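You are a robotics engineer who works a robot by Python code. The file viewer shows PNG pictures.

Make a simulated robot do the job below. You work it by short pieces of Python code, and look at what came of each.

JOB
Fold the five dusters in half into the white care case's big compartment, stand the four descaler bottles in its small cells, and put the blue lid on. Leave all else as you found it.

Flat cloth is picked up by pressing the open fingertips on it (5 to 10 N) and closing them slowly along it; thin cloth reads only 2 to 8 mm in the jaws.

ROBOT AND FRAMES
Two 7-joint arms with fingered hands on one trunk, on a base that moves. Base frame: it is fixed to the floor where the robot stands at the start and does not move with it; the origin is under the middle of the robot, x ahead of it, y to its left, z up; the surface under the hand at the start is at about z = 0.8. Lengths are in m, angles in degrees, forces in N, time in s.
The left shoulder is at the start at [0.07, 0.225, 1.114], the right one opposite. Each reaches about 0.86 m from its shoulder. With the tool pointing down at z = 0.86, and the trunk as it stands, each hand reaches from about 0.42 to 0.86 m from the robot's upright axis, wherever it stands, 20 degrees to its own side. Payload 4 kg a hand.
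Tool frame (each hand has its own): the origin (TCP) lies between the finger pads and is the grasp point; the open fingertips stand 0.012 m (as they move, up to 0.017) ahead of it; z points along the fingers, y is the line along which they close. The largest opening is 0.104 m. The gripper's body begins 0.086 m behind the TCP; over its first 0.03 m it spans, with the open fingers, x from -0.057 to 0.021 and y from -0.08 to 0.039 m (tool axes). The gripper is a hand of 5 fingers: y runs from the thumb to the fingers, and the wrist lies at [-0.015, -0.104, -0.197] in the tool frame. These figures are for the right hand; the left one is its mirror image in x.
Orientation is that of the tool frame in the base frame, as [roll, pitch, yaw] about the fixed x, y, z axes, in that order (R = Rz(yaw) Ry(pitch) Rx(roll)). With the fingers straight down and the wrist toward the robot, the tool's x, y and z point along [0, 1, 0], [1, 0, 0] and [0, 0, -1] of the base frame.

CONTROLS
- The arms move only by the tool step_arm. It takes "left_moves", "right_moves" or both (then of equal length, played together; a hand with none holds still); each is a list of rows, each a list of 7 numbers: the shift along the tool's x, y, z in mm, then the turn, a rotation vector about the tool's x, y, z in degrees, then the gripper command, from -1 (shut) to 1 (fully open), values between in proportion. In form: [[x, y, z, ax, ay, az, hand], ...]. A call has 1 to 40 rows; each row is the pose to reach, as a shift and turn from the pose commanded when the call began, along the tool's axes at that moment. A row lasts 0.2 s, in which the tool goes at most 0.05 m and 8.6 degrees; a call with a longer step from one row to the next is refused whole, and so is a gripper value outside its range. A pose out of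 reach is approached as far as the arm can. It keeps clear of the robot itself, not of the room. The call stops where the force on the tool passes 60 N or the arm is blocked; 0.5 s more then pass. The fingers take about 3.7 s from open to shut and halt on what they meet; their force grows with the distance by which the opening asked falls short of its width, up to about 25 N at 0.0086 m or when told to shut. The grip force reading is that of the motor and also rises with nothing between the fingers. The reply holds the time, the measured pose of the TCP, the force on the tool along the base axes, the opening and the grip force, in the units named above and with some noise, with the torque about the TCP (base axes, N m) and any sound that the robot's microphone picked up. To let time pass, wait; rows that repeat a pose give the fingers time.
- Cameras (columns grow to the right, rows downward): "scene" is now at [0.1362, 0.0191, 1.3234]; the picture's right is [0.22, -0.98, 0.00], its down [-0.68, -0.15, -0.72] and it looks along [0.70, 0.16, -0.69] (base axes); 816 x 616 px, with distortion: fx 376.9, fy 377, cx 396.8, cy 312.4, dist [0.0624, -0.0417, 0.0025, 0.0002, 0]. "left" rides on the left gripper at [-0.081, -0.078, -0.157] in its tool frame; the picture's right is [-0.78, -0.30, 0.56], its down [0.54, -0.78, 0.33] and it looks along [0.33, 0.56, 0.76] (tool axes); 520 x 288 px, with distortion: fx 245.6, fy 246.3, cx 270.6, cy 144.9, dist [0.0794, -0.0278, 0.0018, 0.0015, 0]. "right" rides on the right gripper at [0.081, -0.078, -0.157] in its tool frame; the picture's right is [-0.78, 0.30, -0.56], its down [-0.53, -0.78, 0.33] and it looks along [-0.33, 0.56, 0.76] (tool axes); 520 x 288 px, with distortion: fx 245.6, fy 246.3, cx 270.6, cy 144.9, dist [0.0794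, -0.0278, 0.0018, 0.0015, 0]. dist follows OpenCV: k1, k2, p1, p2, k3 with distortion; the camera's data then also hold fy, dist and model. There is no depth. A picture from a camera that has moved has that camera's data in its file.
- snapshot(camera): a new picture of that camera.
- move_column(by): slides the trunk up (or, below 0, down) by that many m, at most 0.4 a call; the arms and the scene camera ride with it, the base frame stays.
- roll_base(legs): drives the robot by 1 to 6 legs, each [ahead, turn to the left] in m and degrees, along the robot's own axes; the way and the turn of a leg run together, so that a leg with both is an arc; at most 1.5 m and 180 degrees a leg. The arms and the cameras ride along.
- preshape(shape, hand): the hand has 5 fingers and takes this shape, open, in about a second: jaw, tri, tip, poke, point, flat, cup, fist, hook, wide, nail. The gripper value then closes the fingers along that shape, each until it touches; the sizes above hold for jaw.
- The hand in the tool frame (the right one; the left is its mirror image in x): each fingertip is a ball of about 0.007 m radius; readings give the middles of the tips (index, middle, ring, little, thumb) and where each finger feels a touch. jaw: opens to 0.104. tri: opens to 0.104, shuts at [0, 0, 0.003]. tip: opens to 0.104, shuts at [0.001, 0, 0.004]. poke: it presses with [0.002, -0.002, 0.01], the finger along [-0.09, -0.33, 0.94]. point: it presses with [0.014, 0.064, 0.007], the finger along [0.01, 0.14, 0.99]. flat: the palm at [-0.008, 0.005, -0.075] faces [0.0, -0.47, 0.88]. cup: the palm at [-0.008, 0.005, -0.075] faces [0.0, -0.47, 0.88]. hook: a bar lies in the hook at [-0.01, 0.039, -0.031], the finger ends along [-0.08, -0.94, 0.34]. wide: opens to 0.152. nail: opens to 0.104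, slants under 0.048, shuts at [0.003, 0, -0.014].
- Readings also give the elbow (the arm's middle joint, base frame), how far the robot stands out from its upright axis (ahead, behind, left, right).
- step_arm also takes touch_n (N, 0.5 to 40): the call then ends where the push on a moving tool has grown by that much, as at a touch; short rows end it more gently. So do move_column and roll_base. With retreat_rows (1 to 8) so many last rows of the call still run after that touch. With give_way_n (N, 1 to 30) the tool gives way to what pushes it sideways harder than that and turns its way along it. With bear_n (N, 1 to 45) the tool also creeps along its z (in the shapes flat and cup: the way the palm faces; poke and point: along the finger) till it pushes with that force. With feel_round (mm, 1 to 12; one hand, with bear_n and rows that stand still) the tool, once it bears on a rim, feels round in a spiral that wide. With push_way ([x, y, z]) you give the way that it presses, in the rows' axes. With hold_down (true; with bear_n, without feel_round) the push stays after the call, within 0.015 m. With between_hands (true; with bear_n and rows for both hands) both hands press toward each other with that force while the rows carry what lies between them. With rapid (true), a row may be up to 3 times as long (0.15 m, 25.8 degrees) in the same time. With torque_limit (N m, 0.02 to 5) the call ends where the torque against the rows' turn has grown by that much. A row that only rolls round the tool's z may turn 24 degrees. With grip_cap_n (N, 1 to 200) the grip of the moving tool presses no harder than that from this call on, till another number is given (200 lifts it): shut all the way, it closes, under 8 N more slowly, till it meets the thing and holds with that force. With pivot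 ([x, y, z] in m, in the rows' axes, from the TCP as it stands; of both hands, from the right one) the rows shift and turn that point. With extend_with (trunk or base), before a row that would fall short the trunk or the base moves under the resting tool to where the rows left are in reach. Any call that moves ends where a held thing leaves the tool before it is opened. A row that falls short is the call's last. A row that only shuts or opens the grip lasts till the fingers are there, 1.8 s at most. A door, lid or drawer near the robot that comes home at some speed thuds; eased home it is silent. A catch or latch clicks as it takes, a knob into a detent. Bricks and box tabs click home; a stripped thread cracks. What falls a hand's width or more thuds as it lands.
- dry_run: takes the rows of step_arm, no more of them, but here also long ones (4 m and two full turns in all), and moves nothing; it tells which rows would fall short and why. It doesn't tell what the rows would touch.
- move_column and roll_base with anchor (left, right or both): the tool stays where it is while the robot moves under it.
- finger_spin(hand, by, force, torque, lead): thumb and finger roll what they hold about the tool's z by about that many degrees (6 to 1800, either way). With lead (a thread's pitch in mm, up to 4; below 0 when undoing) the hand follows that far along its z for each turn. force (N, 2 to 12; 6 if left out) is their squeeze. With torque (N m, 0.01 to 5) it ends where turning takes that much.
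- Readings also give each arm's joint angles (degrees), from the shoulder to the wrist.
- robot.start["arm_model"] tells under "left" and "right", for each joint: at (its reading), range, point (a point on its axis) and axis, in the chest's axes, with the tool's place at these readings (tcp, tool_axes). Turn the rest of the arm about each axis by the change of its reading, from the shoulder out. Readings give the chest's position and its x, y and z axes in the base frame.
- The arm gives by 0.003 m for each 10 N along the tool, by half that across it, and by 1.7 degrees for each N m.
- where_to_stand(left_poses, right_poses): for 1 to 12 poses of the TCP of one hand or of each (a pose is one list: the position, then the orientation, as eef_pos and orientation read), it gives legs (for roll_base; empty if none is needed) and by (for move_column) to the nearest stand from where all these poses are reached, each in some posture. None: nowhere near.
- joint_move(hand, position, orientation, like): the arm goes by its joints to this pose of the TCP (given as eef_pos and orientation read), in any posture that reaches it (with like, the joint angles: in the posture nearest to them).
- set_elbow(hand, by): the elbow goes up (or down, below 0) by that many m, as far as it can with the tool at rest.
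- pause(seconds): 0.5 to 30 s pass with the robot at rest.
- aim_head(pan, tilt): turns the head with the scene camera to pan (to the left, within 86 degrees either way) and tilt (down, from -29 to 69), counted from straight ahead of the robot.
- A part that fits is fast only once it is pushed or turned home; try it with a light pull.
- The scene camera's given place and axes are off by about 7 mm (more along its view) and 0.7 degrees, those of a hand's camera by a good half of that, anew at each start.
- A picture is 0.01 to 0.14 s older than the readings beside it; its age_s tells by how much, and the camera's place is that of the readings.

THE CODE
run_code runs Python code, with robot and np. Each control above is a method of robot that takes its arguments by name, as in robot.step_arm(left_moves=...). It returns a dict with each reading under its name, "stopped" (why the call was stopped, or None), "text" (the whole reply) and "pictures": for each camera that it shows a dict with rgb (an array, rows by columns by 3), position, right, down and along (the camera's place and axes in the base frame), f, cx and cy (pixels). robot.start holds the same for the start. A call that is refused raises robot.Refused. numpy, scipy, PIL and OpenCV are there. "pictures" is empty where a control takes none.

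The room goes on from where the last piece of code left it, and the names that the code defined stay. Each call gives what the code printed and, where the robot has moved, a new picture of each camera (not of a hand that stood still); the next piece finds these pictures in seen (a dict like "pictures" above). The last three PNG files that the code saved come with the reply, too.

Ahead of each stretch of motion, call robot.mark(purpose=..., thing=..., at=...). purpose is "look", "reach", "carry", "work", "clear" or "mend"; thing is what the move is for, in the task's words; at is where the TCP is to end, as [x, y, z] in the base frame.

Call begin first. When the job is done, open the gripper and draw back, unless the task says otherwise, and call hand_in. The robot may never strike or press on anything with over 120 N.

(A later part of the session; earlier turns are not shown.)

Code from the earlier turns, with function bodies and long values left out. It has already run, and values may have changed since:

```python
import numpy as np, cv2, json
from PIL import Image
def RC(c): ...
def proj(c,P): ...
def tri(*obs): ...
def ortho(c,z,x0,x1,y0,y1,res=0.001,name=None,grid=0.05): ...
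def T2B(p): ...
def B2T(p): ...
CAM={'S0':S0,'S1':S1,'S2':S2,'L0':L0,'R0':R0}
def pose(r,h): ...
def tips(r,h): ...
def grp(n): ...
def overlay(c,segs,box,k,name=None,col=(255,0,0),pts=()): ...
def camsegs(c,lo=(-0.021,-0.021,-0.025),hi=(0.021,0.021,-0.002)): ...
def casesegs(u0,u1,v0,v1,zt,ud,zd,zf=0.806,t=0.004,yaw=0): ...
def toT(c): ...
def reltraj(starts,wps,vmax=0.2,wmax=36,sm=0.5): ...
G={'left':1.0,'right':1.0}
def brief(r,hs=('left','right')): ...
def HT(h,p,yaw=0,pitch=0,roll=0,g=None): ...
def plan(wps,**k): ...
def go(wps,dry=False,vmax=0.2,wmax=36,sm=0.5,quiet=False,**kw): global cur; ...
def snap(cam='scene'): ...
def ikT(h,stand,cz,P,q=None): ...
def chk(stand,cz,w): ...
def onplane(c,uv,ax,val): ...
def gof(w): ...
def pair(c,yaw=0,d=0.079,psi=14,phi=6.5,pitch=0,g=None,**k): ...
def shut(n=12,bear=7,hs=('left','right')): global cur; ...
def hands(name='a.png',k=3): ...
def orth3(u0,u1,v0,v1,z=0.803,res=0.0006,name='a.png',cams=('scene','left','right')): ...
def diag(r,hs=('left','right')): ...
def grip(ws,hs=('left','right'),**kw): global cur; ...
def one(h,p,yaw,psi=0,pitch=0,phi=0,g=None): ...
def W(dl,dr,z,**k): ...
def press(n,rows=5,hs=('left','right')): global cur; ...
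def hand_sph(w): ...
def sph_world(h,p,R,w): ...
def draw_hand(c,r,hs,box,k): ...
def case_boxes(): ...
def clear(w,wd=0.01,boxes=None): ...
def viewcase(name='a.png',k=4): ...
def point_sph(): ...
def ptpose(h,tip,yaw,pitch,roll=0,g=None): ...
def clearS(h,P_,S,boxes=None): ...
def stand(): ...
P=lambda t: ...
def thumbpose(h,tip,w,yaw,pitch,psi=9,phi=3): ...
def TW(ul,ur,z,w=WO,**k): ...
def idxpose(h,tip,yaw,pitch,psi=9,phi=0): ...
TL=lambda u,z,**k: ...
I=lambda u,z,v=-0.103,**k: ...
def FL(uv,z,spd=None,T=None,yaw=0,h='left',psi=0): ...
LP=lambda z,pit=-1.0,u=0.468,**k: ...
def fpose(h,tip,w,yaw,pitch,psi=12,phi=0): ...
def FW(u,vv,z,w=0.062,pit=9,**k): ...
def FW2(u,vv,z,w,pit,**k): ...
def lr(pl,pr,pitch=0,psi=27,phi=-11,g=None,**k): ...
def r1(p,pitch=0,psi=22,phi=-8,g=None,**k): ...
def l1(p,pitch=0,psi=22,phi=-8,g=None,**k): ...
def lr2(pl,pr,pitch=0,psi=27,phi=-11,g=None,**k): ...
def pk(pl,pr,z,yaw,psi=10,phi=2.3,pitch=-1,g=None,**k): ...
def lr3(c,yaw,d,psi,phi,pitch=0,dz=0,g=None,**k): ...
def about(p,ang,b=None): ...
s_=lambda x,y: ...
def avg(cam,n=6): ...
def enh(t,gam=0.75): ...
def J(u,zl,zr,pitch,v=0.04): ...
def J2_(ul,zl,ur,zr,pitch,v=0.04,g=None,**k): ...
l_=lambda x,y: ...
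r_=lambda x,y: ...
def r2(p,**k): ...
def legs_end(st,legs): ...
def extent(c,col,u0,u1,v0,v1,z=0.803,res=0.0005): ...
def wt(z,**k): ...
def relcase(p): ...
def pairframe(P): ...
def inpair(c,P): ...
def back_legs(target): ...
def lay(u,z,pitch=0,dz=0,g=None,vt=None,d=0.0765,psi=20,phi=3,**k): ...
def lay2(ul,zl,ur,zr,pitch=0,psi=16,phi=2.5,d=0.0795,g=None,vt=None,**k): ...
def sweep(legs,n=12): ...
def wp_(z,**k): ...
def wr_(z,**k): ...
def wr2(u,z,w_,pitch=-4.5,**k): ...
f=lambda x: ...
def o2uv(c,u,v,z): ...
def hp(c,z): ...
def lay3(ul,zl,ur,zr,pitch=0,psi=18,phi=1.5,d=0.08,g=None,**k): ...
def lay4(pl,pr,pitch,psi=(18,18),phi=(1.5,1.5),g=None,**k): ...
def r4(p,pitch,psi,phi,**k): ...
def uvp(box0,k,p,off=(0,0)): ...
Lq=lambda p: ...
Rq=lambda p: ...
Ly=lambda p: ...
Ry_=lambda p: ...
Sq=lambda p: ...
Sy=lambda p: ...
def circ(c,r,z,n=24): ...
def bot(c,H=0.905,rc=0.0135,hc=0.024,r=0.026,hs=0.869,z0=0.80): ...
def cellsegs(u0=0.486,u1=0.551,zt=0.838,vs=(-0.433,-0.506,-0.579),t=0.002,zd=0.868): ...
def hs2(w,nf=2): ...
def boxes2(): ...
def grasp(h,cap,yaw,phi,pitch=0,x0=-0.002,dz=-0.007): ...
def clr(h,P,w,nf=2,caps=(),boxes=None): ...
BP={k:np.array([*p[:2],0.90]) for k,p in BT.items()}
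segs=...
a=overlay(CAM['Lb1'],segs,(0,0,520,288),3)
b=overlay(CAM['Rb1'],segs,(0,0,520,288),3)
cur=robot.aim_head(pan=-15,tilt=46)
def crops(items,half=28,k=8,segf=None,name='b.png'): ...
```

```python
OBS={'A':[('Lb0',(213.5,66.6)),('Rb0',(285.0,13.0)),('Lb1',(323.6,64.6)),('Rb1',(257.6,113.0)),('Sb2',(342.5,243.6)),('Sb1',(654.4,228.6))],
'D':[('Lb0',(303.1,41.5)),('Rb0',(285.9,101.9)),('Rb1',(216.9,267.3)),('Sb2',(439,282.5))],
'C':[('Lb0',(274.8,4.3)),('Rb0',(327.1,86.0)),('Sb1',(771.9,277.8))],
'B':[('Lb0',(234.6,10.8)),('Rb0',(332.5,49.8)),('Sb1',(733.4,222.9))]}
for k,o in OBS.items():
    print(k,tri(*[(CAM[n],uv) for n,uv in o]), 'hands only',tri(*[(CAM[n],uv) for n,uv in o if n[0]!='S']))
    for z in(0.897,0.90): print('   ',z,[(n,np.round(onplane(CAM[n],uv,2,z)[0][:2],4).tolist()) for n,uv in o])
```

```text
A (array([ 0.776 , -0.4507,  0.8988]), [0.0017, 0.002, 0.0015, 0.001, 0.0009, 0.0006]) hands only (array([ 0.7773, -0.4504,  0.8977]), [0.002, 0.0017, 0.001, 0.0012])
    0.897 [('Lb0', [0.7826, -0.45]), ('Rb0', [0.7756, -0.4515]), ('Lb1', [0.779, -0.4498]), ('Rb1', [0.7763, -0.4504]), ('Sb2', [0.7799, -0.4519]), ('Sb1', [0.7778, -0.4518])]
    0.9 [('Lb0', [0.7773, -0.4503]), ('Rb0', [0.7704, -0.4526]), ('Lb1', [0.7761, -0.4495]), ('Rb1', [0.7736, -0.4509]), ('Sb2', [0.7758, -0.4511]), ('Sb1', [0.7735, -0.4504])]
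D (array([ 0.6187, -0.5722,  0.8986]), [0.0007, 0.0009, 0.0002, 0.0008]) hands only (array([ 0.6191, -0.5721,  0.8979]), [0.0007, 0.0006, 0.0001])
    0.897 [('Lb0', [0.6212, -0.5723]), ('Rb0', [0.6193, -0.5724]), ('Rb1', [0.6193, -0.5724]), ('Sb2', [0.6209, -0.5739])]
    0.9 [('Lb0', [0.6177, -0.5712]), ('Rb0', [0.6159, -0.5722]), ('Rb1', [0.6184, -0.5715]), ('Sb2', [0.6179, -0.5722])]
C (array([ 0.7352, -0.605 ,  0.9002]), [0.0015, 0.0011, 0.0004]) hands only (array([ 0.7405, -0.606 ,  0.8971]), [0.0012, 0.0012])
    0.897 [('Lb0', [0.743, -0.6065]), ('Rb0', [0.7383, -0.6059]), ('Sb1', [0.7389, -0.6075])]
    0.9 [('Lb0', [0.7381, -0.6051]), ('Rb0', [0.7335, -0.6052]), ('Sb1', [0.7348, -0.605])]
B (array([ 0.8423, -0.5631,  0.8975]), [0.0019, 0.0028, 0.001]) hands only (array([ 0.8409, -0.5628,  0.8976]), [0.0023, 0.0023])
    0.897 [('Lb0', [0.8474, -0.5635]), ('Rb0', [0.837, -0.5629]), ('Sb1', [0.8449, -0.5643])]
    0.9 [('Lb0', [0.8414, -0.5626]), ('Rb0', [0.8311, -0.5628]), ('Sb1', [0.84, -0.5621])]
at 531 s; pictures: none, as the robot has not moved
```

```python
BP={'A':np.array([0.778,-0.4505,0.898]),'B':np.array([0.843,-0.563,0.898]),'C':np.array([0.738,-0.606,0.898]),'D':np.array([0.6192,-0.5722,0.898])}
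def allsegs(keys='ABCD'):
    s=cellsegs(vs=(-0.4315,-0.506,-0.5805),t=0.003)
    for k in keys: s+=bot(BP[k],0.898,0.016,0.024,0.03,0.862)
    return s
def vis(c,segs):
    o=[]
    for a,b in segs:
        P=np.linspace(a,b,13);Q=(P-c['position'])@RC(c)
        ok=(Q[:,2]>0.02)&((Q[:,0]**2+Q[:,1]**2)<2.2*Q[:,2]**2)
        if ok.sum()>=2: o.append((P[ok][0],P[ok][-1]))
    return o
s=allsegs()
a=overlay(CAM['Lb1'],vis(CAM['Lb1'],s),(350,160,520,288),6)
b=overlay(CAM['Rb1'],vis(CAM['Rb1'],s),(0,80,170,288),6)
Image.fromarray(np.vstack([a,b])).save('a.png')
overlay(CAM['Sb2'],s,(300,200,560,420),6,'b.png')
a=overlay(CAM['Lb1'],vis(CAM['Lb1'],s),(300,0,520,140),6)
b=overlay(CAM['Rb1'],vis(CAM['Rb1'],s),(130,90,350,288),6)
Image.fromarray(np.vstack([a,b])).save('c.png')
```

```text
at 531 s; pictures: b.png
```

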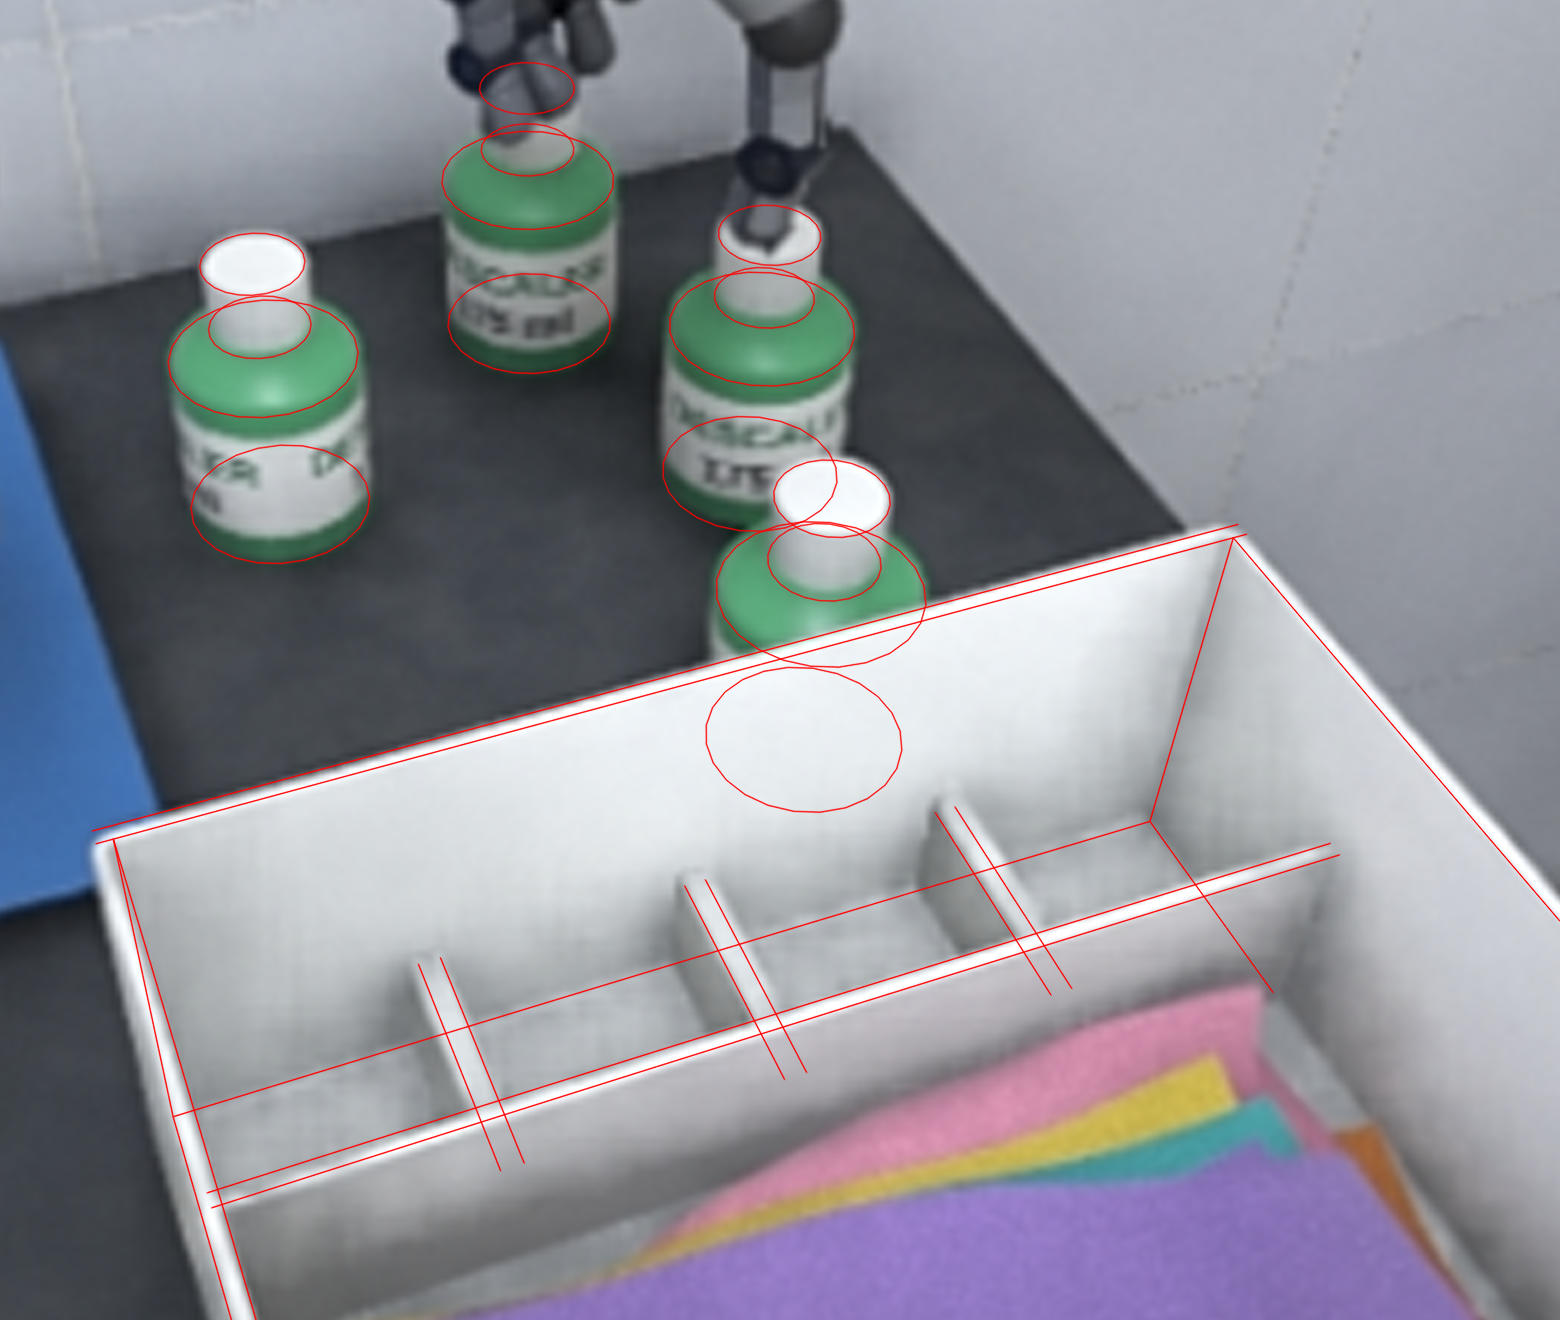

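```python
a=overlay(CAM['Lb1'],vis(CAM['Lb1'],s),(350,160,520,288),5)
b=overlay(CAM['Rb1'],vis(CAM['Rb1'],s),(0,80,170,288),5)
Image.fromarray(np.vstack([a,b])).save('a.png')
a=overlay(CAM['Lb1'],vis(CAM['Lb1'],s),(300,0,520,140),5)
b=overlay(CAM['Rb1'],vis(CAM['Rb1'],s),(130,90,350,288),5)
Image.fromarray(np.vstack([a,b])).save('c.png')
```

```text
at 531 s; pictures: a.png, c.png
```

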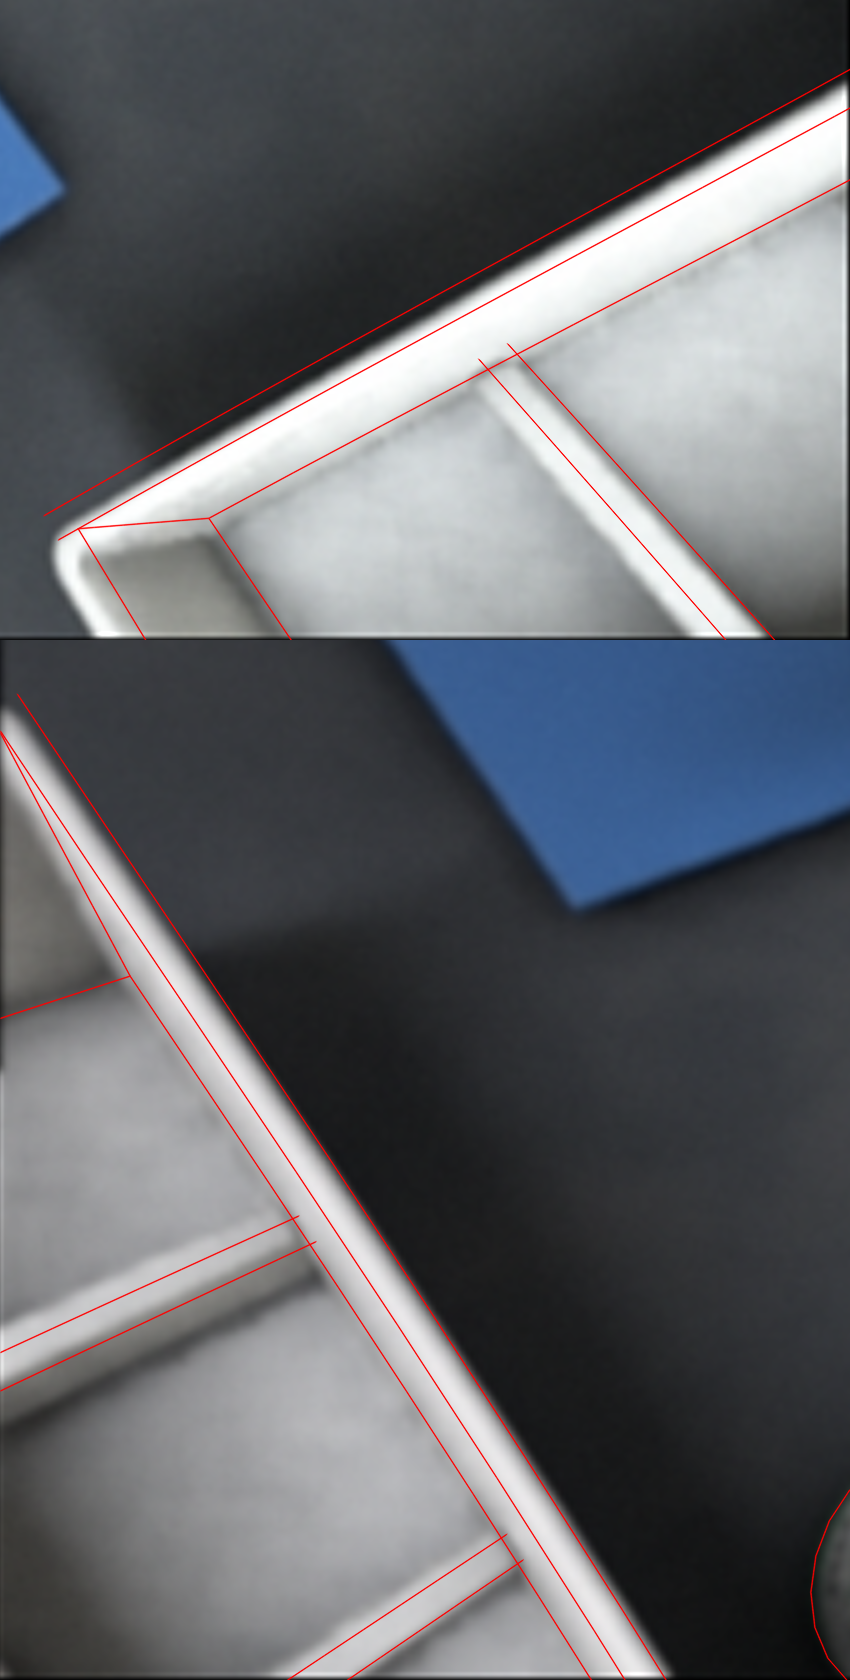

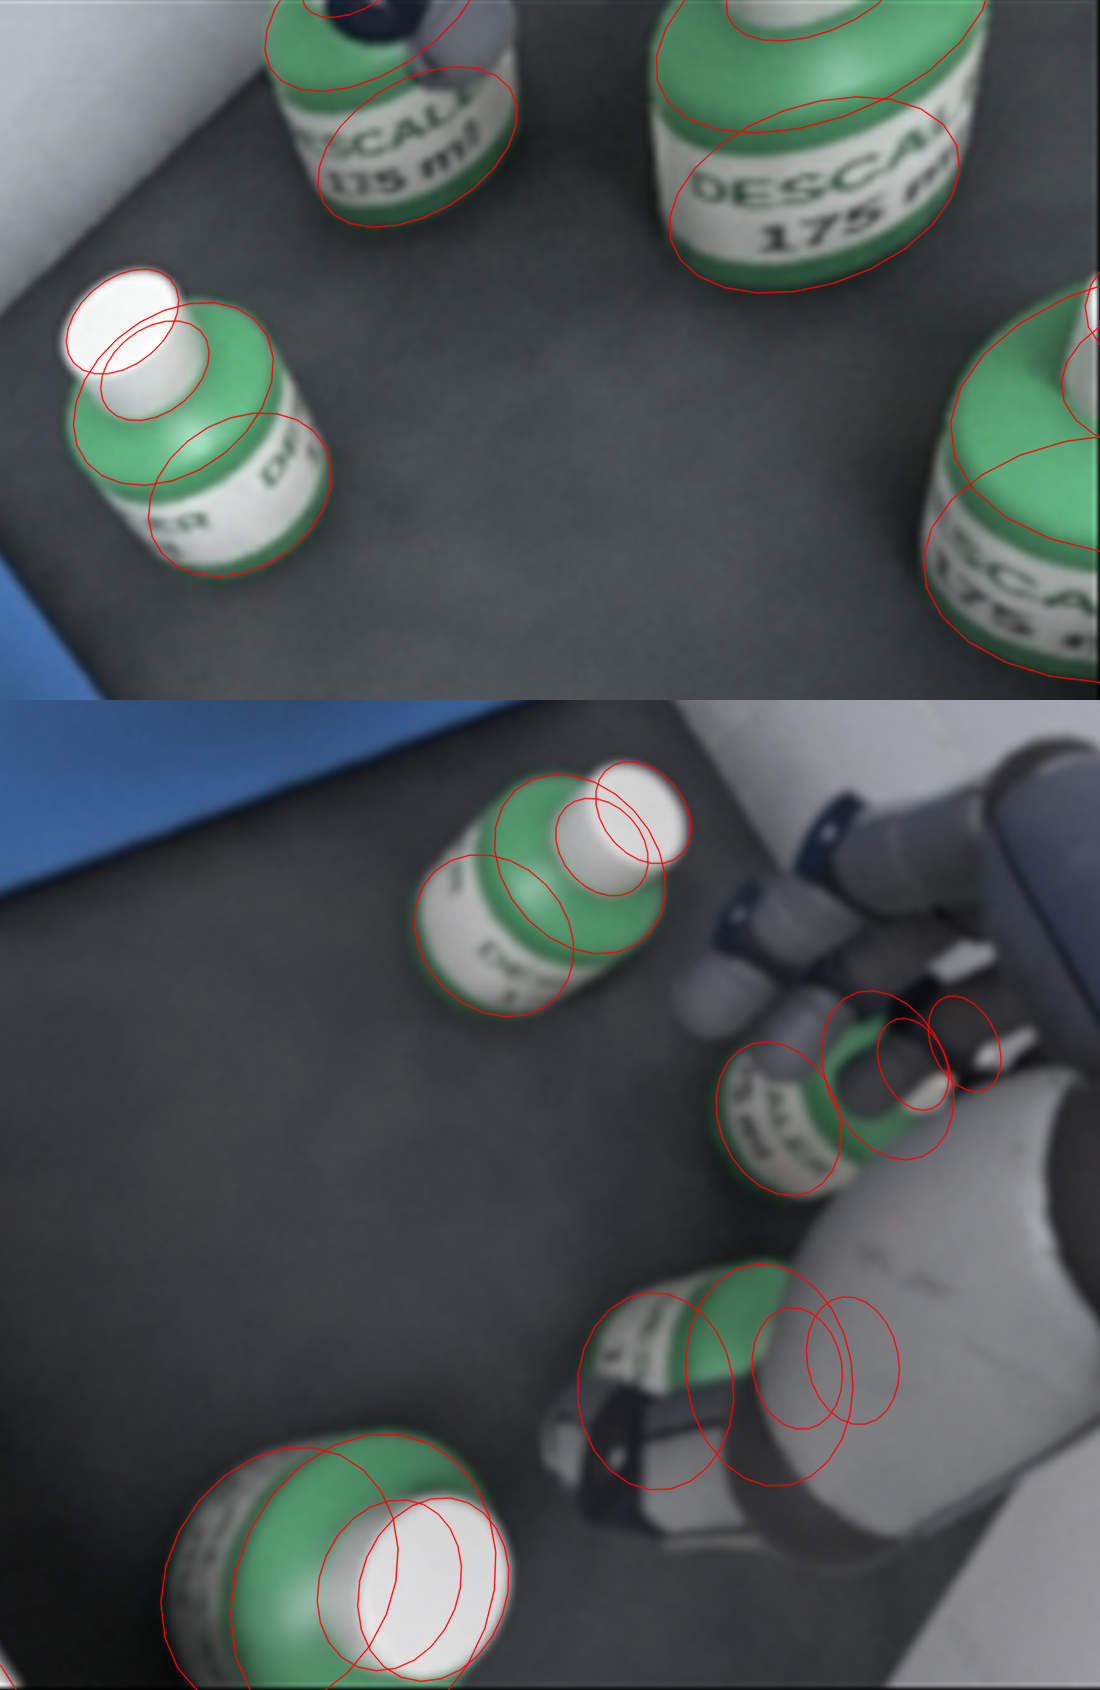

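```python
def orthos(names,z,u0,u1,v0,v1,res=0.0002,lu=(),lv=(),name='a.png',en=True):
    out=[]
    for n in names:
        im=ortho(CAM[n],z,u0,u1,v0,v1,res)
        if en: im=np.clip((im.astype(float)-110)*1.7,0,255).astype(np.uint8)
        im=im.copy()
        for u in lu:
            r=int(round((u1-u)/res));im[r,::4]=(255,0,0);im[r,1::4]=(255,0,0)
        for v in lv:
            r=int(round((v1-v)/res));im[::4,r]=(255,0,0);im[1::4,r]=(255,0,0)
        cv2.putText(im,n,(3,14),0,0.5,(255,255,0),1);out.append(im)
    Image.fromarray(np.vstack(out)).save(name)
orthos(['Lb0','Rb0','Lb1','Rb1','Sb2'],0.838,0.49,0.565,-0.665,-0.345,lv=(-0.4315,-0.506,-0.5805),lu=(0.551,),name='a.png')
orthos(['Lb0','Rb0','Sb0','Sb1','Sb2'],0.868,0.46,0.51,-0.665,-0.345,lv=(-0.36,-0.652),lu=(0.484,),name='b.png')
orthos(['Lb0','Rb0','Lb1','Rb1','Sb2'],0.917,0.52,0.58,-0.665,-0.345,lv=(-0.356,-0.656),lu=(0.555,),name='c.png')
```

```text
at 531 s; pictures: a.png, b.png, c.png
```

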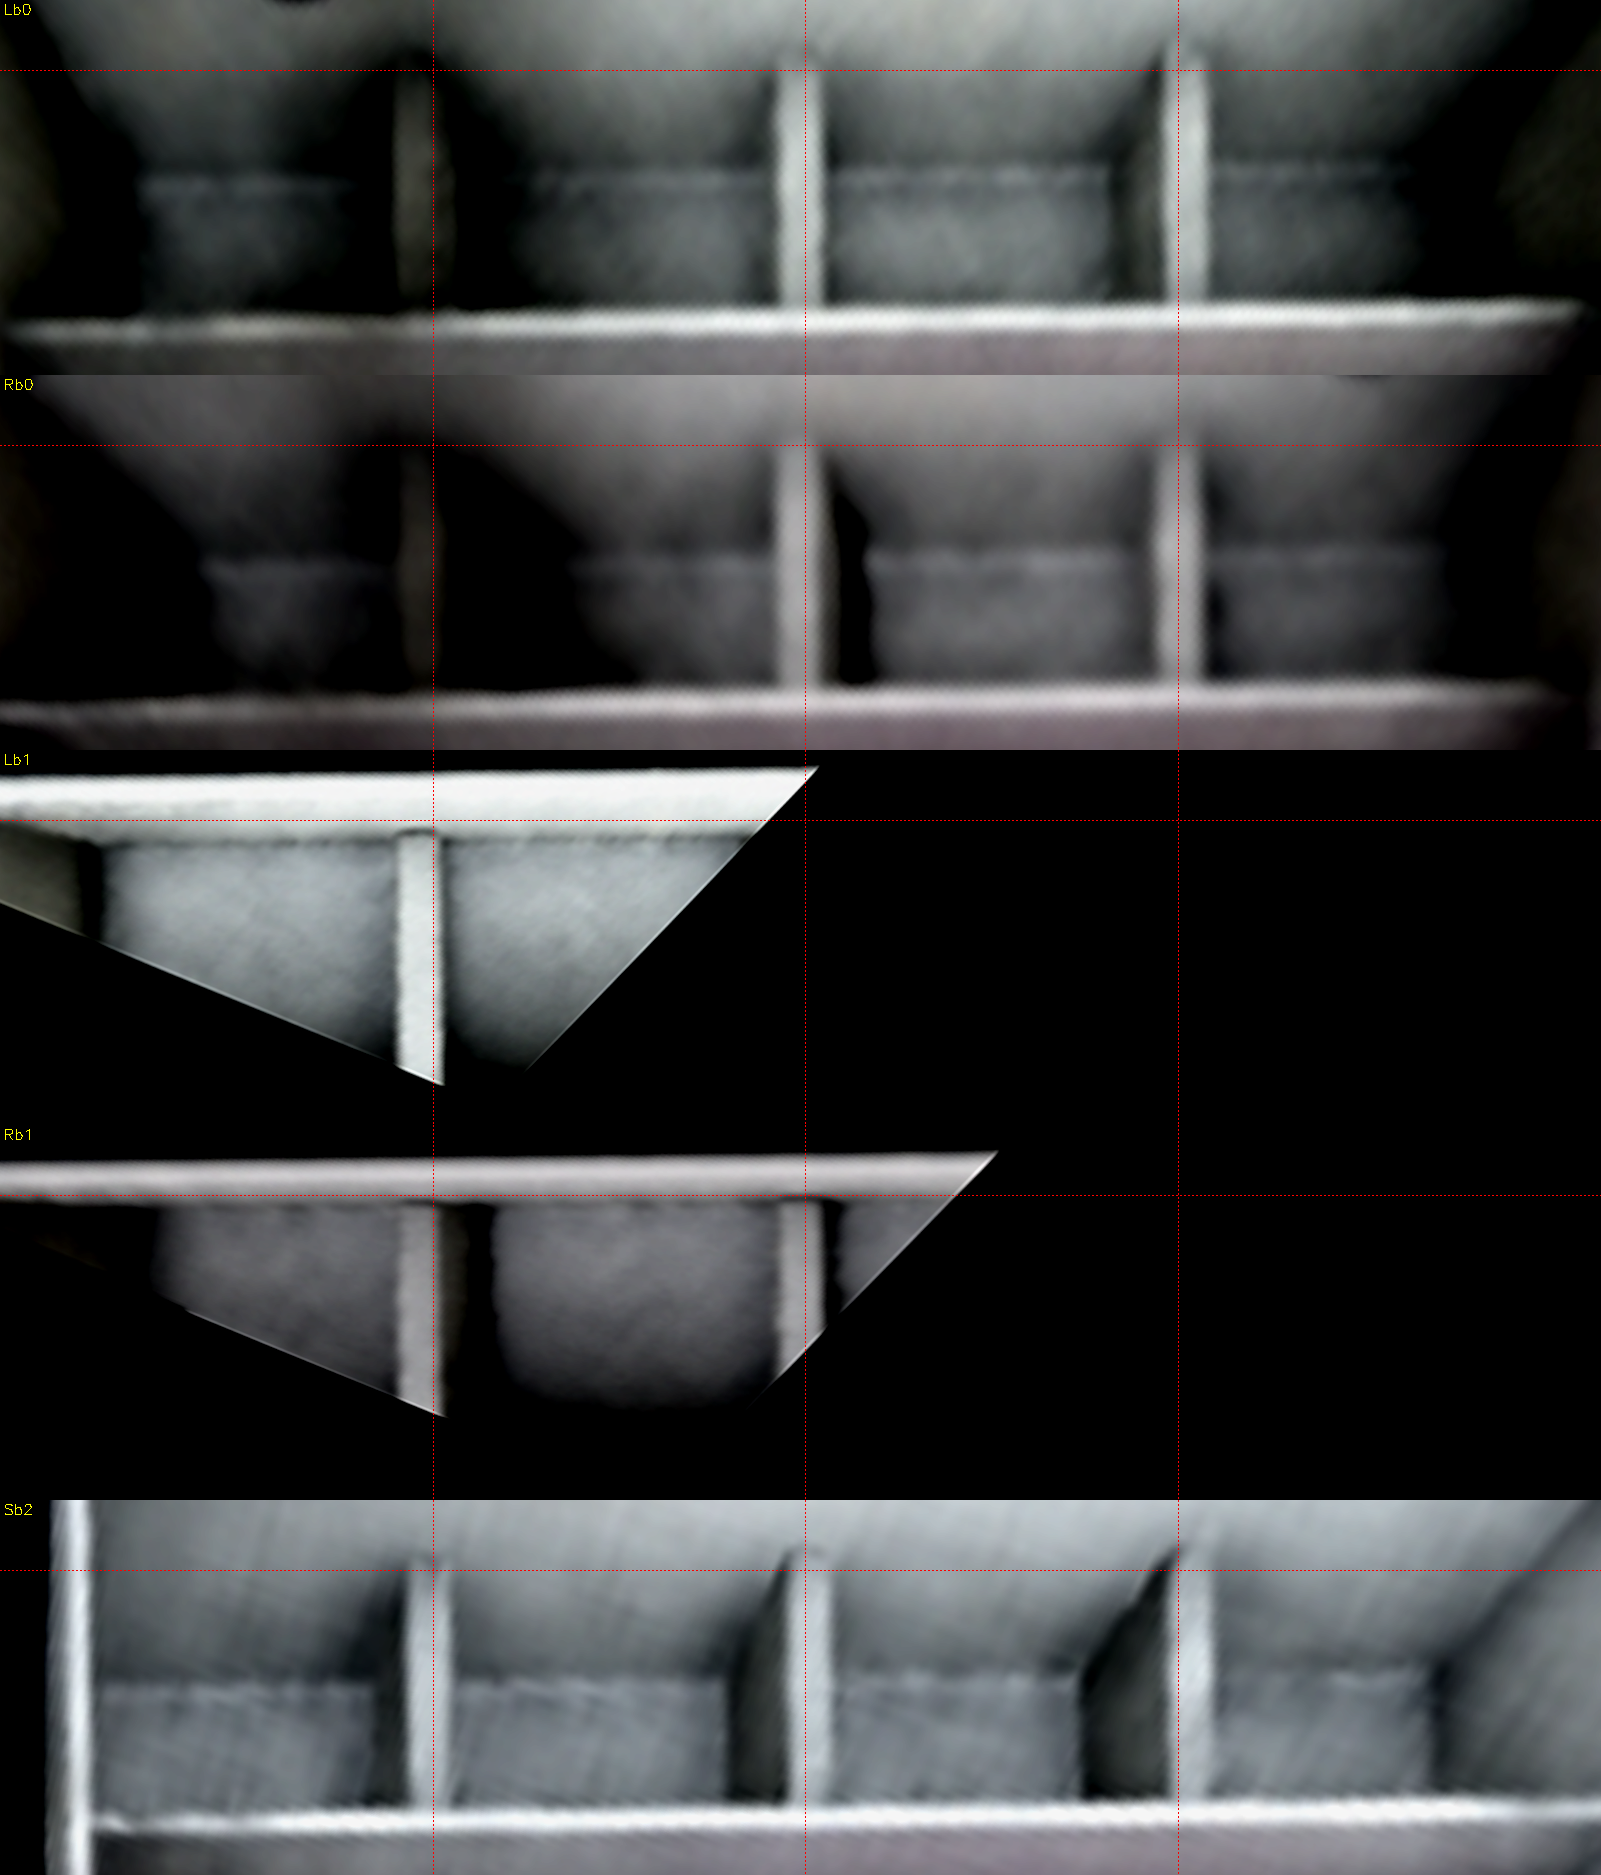

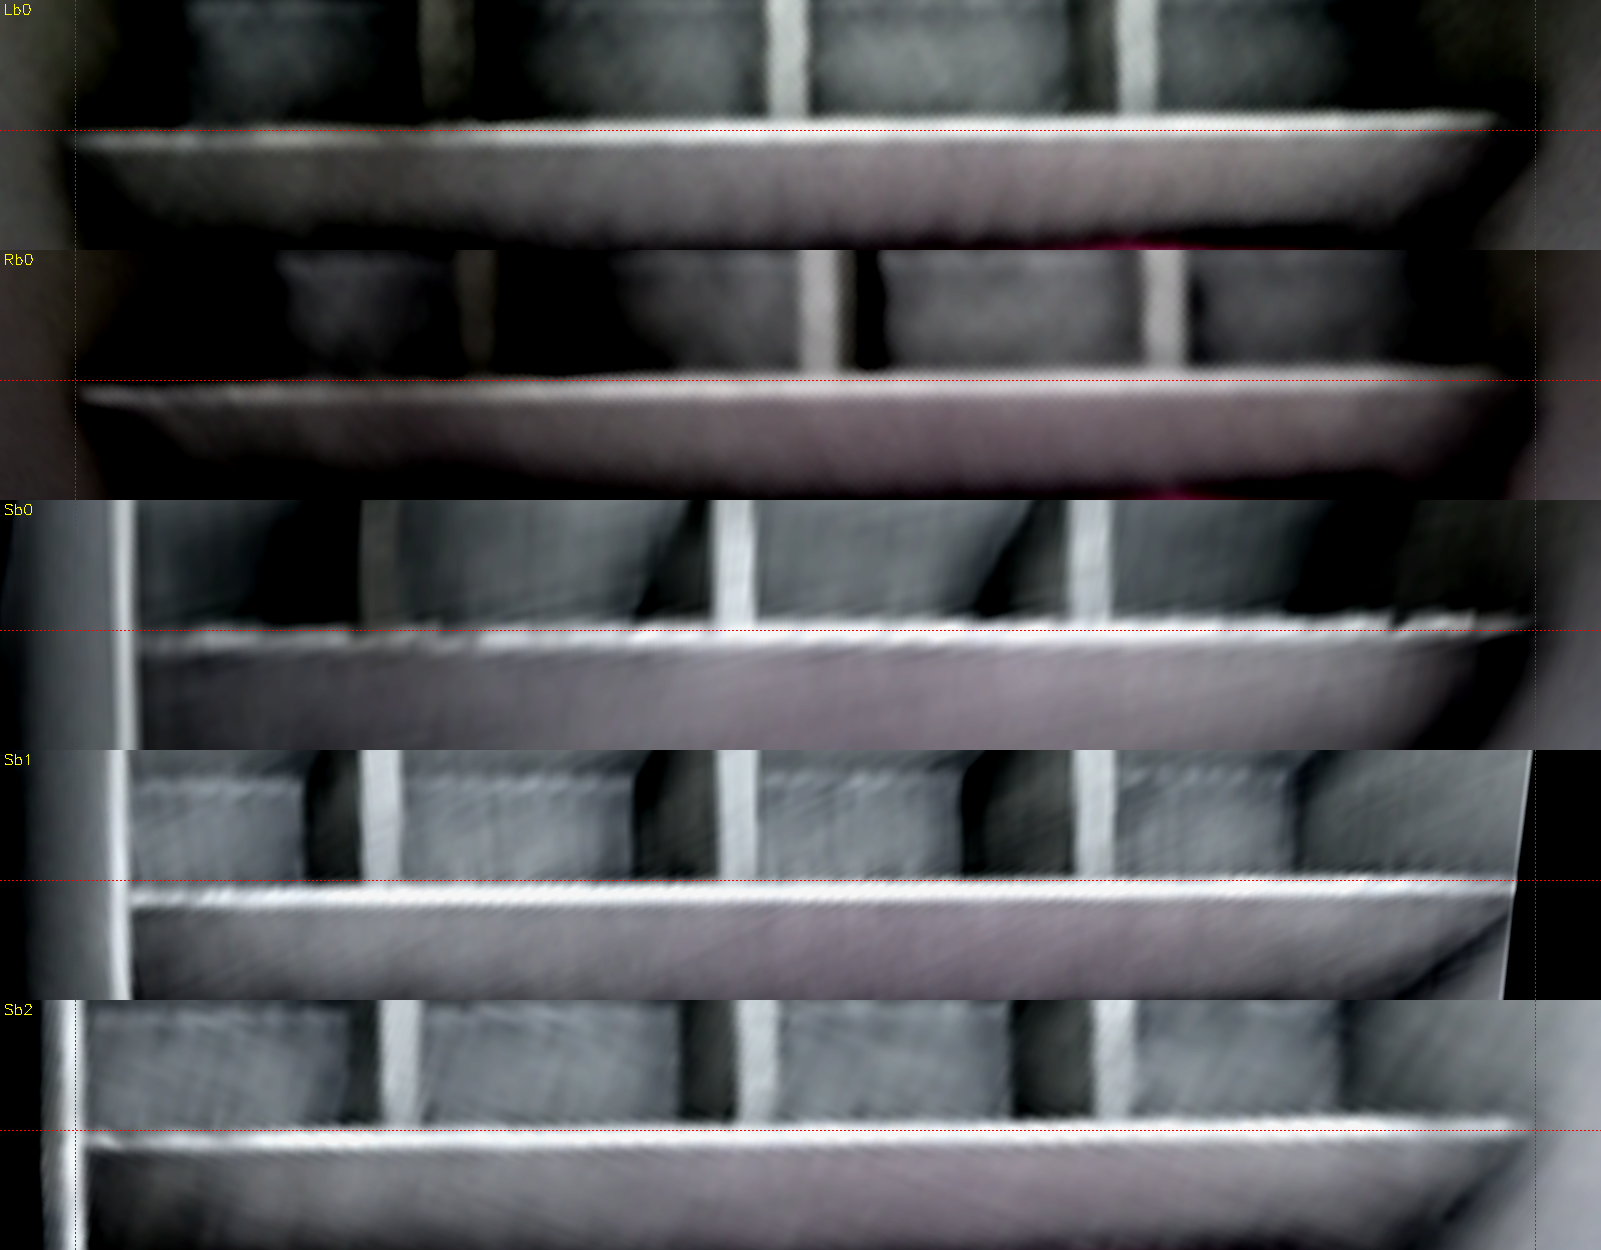

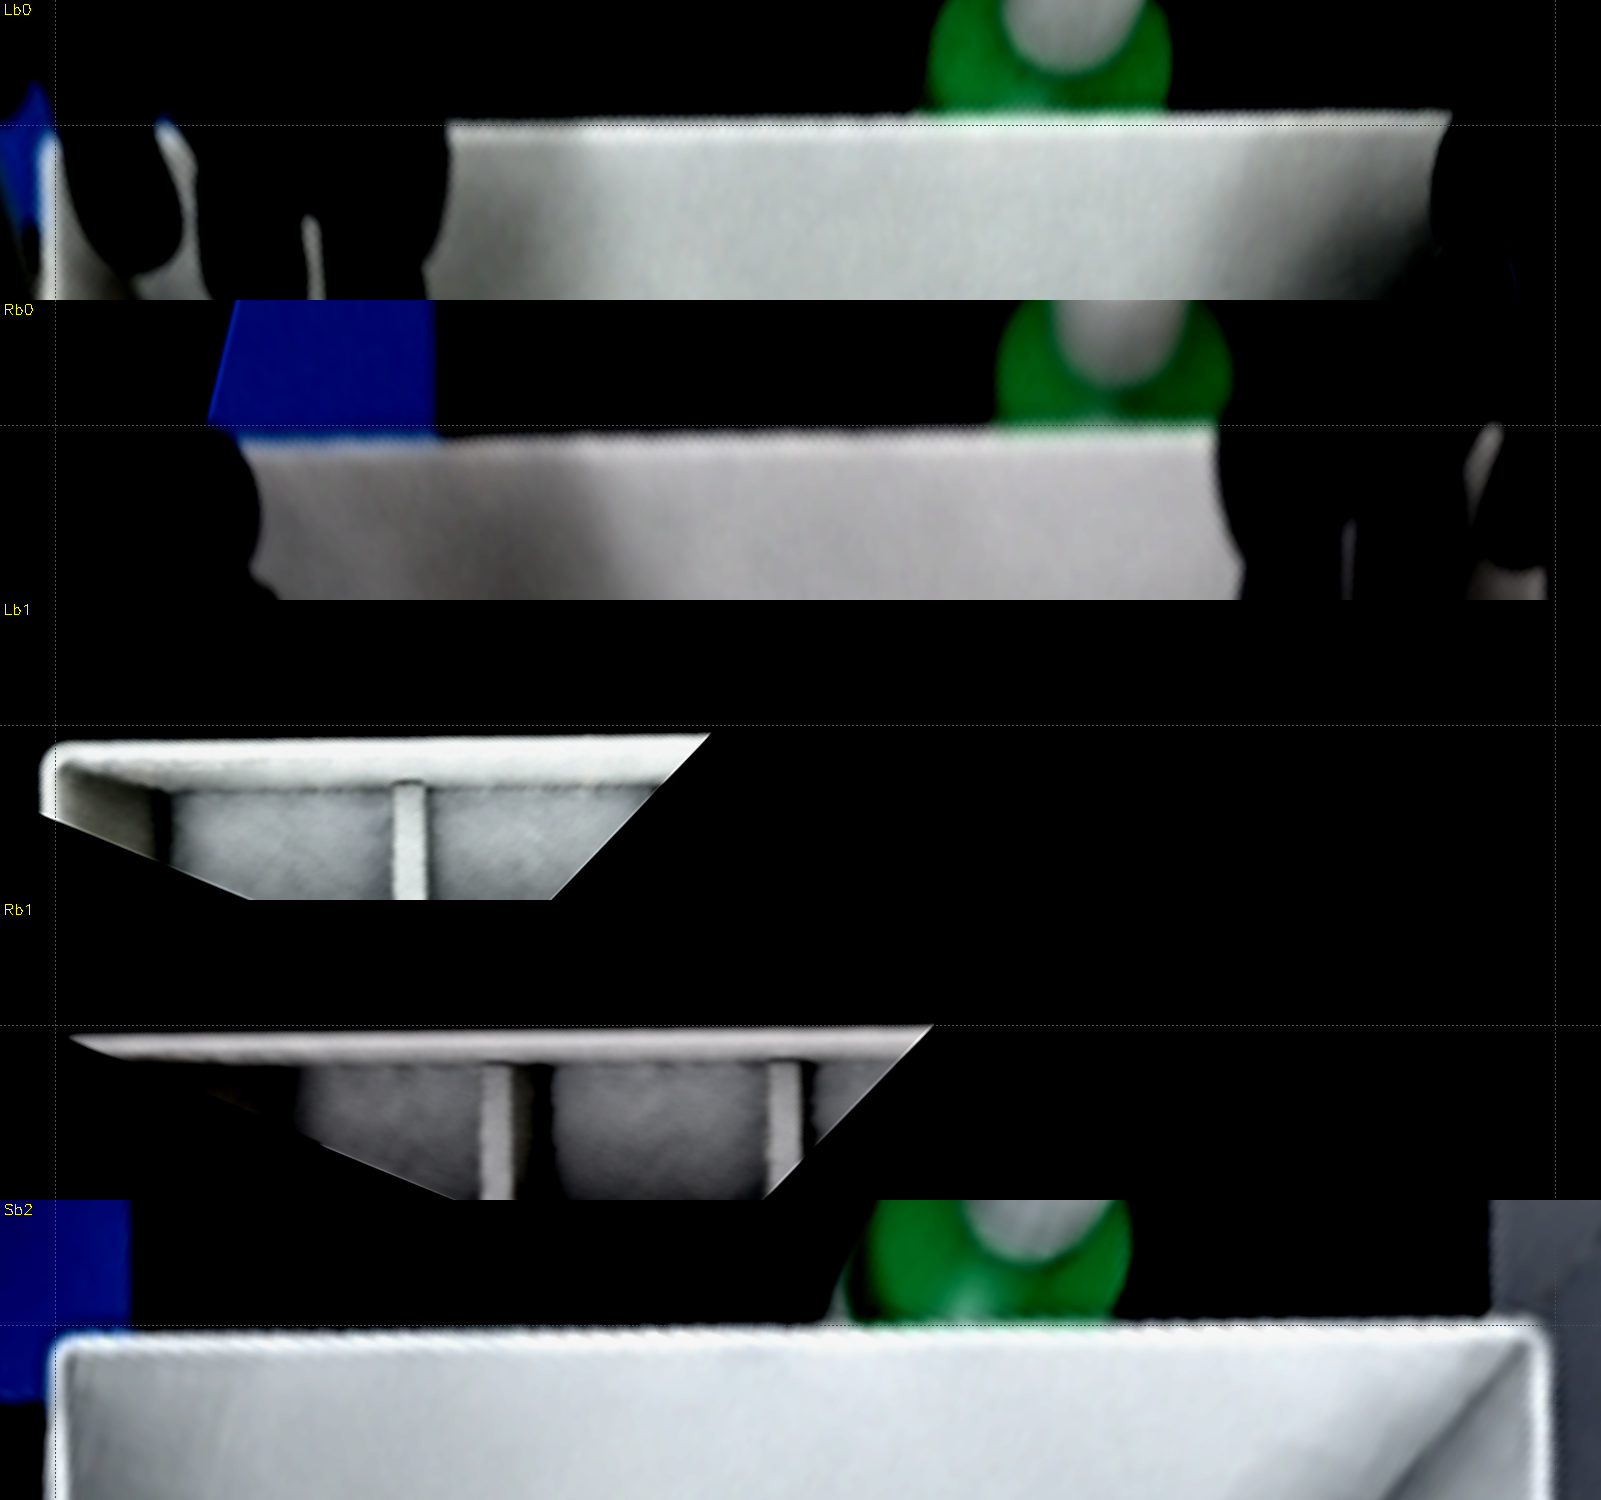

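```python
CELL=[np.array([0.5176-0.0133*(v+0.5052),v]) for v in(-0.3912,-0.4672,-0.5433,-0.6194)]
print(CELL)
robot.mark(purpose='reach',thing='first descaler bottle',at=[float(x) for x in T2B(BP['D']+[0,0,-0.007])])
cur=robot.preshape(shape='tip',hand='right')
print(cur['text'])
G['right']=1.0
c=avg('scene');CAM['Sb3']=c;CAM['Rb3']=avg('right');CAM['Lb3']=avg('left')
p,R=pose(cur,'right')
overlay(c,[],(330,100,520,280),6,'a.png',pts=B2T(tips(cur,'right')))
overlay(CAM['Rb3'],[],(0,0,520,288),3,'b.png',pts=B2T(tips(cur,'right')))
```

```text
[array([ 0.5161, -0.3912]), array([ 0.5171, -0.4672]), array([ 0.5181, -0.5433]), array([ 0.5191, -0.6194])]
t: 532.3
left_eef_pos: [0.6967, -0.1172, 0.9992]
left_orientation: [-179.9, 0.2, 104.1]
left_force: [0.3, -1.5, -1.0]
left_moment: [-0.03, -0.12, -0.01]
left_grip_width: 0.0584
left_grasp_force: 0.0
left_shape: jaw
left_fingertips: [[-0.0055, 0.0367, 0.0036], [0.0117, 0.037, 0.0037], [0.0279, 0.0368, 0.0012], [0.0428, 0.0403, -0.0117], [0.0, -0.0381, 0.0035]]
left_joint angles: [103.2, 21.3, -90.8, 102.2, 66.3, -85.2, 81.6]
left_elbow: [0.449, 0.148, 1.185]
right_eef_pos: [0.7914, -0.2704, 0.9998]
right_orientation: [-180.0, 0.1, 139.4]
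right_force: [-0.5, -1.2, -1.3]
right_moment: [0.46, -0.07, 0.16]
right_grip_width: 0.104
right_grasp_force: 0.0
right_shape: tip
right_fingertips: [[-0.0009, 0.0577, 0.0023], [-0.0091, -0.0042, -0.0427], [-0.0243, -0.0077, -0.0519], [-0.0351, -0.0093, -0.0568], [-0.0004, -0.0609, 0.002]]
right_joint angles: [79.6, 43.1, -60.2, 95.0, 75.3, -77.0, 13.0]
right_elbow: [0.588, -0.606, 1.078]
trunk travel left (down, up): [-0.609, 0.331]
robot x, y, heading: [0.1671, -0.2629, 14.8]
stands out: [0.66, 0.27, 0.38, 0.52]
chest position: [0.1674, -0.2629, 1.1137]
chest axes: [[0.9675, 0.2527, -0.0002], [-0.2527, 0.9675, 0.0001], [0.0002, 0.0, 1.0]]
head pan, tilt: [-14.9, 46.0]
at 532 s; pictures: scene, right, a.png, b.png
```

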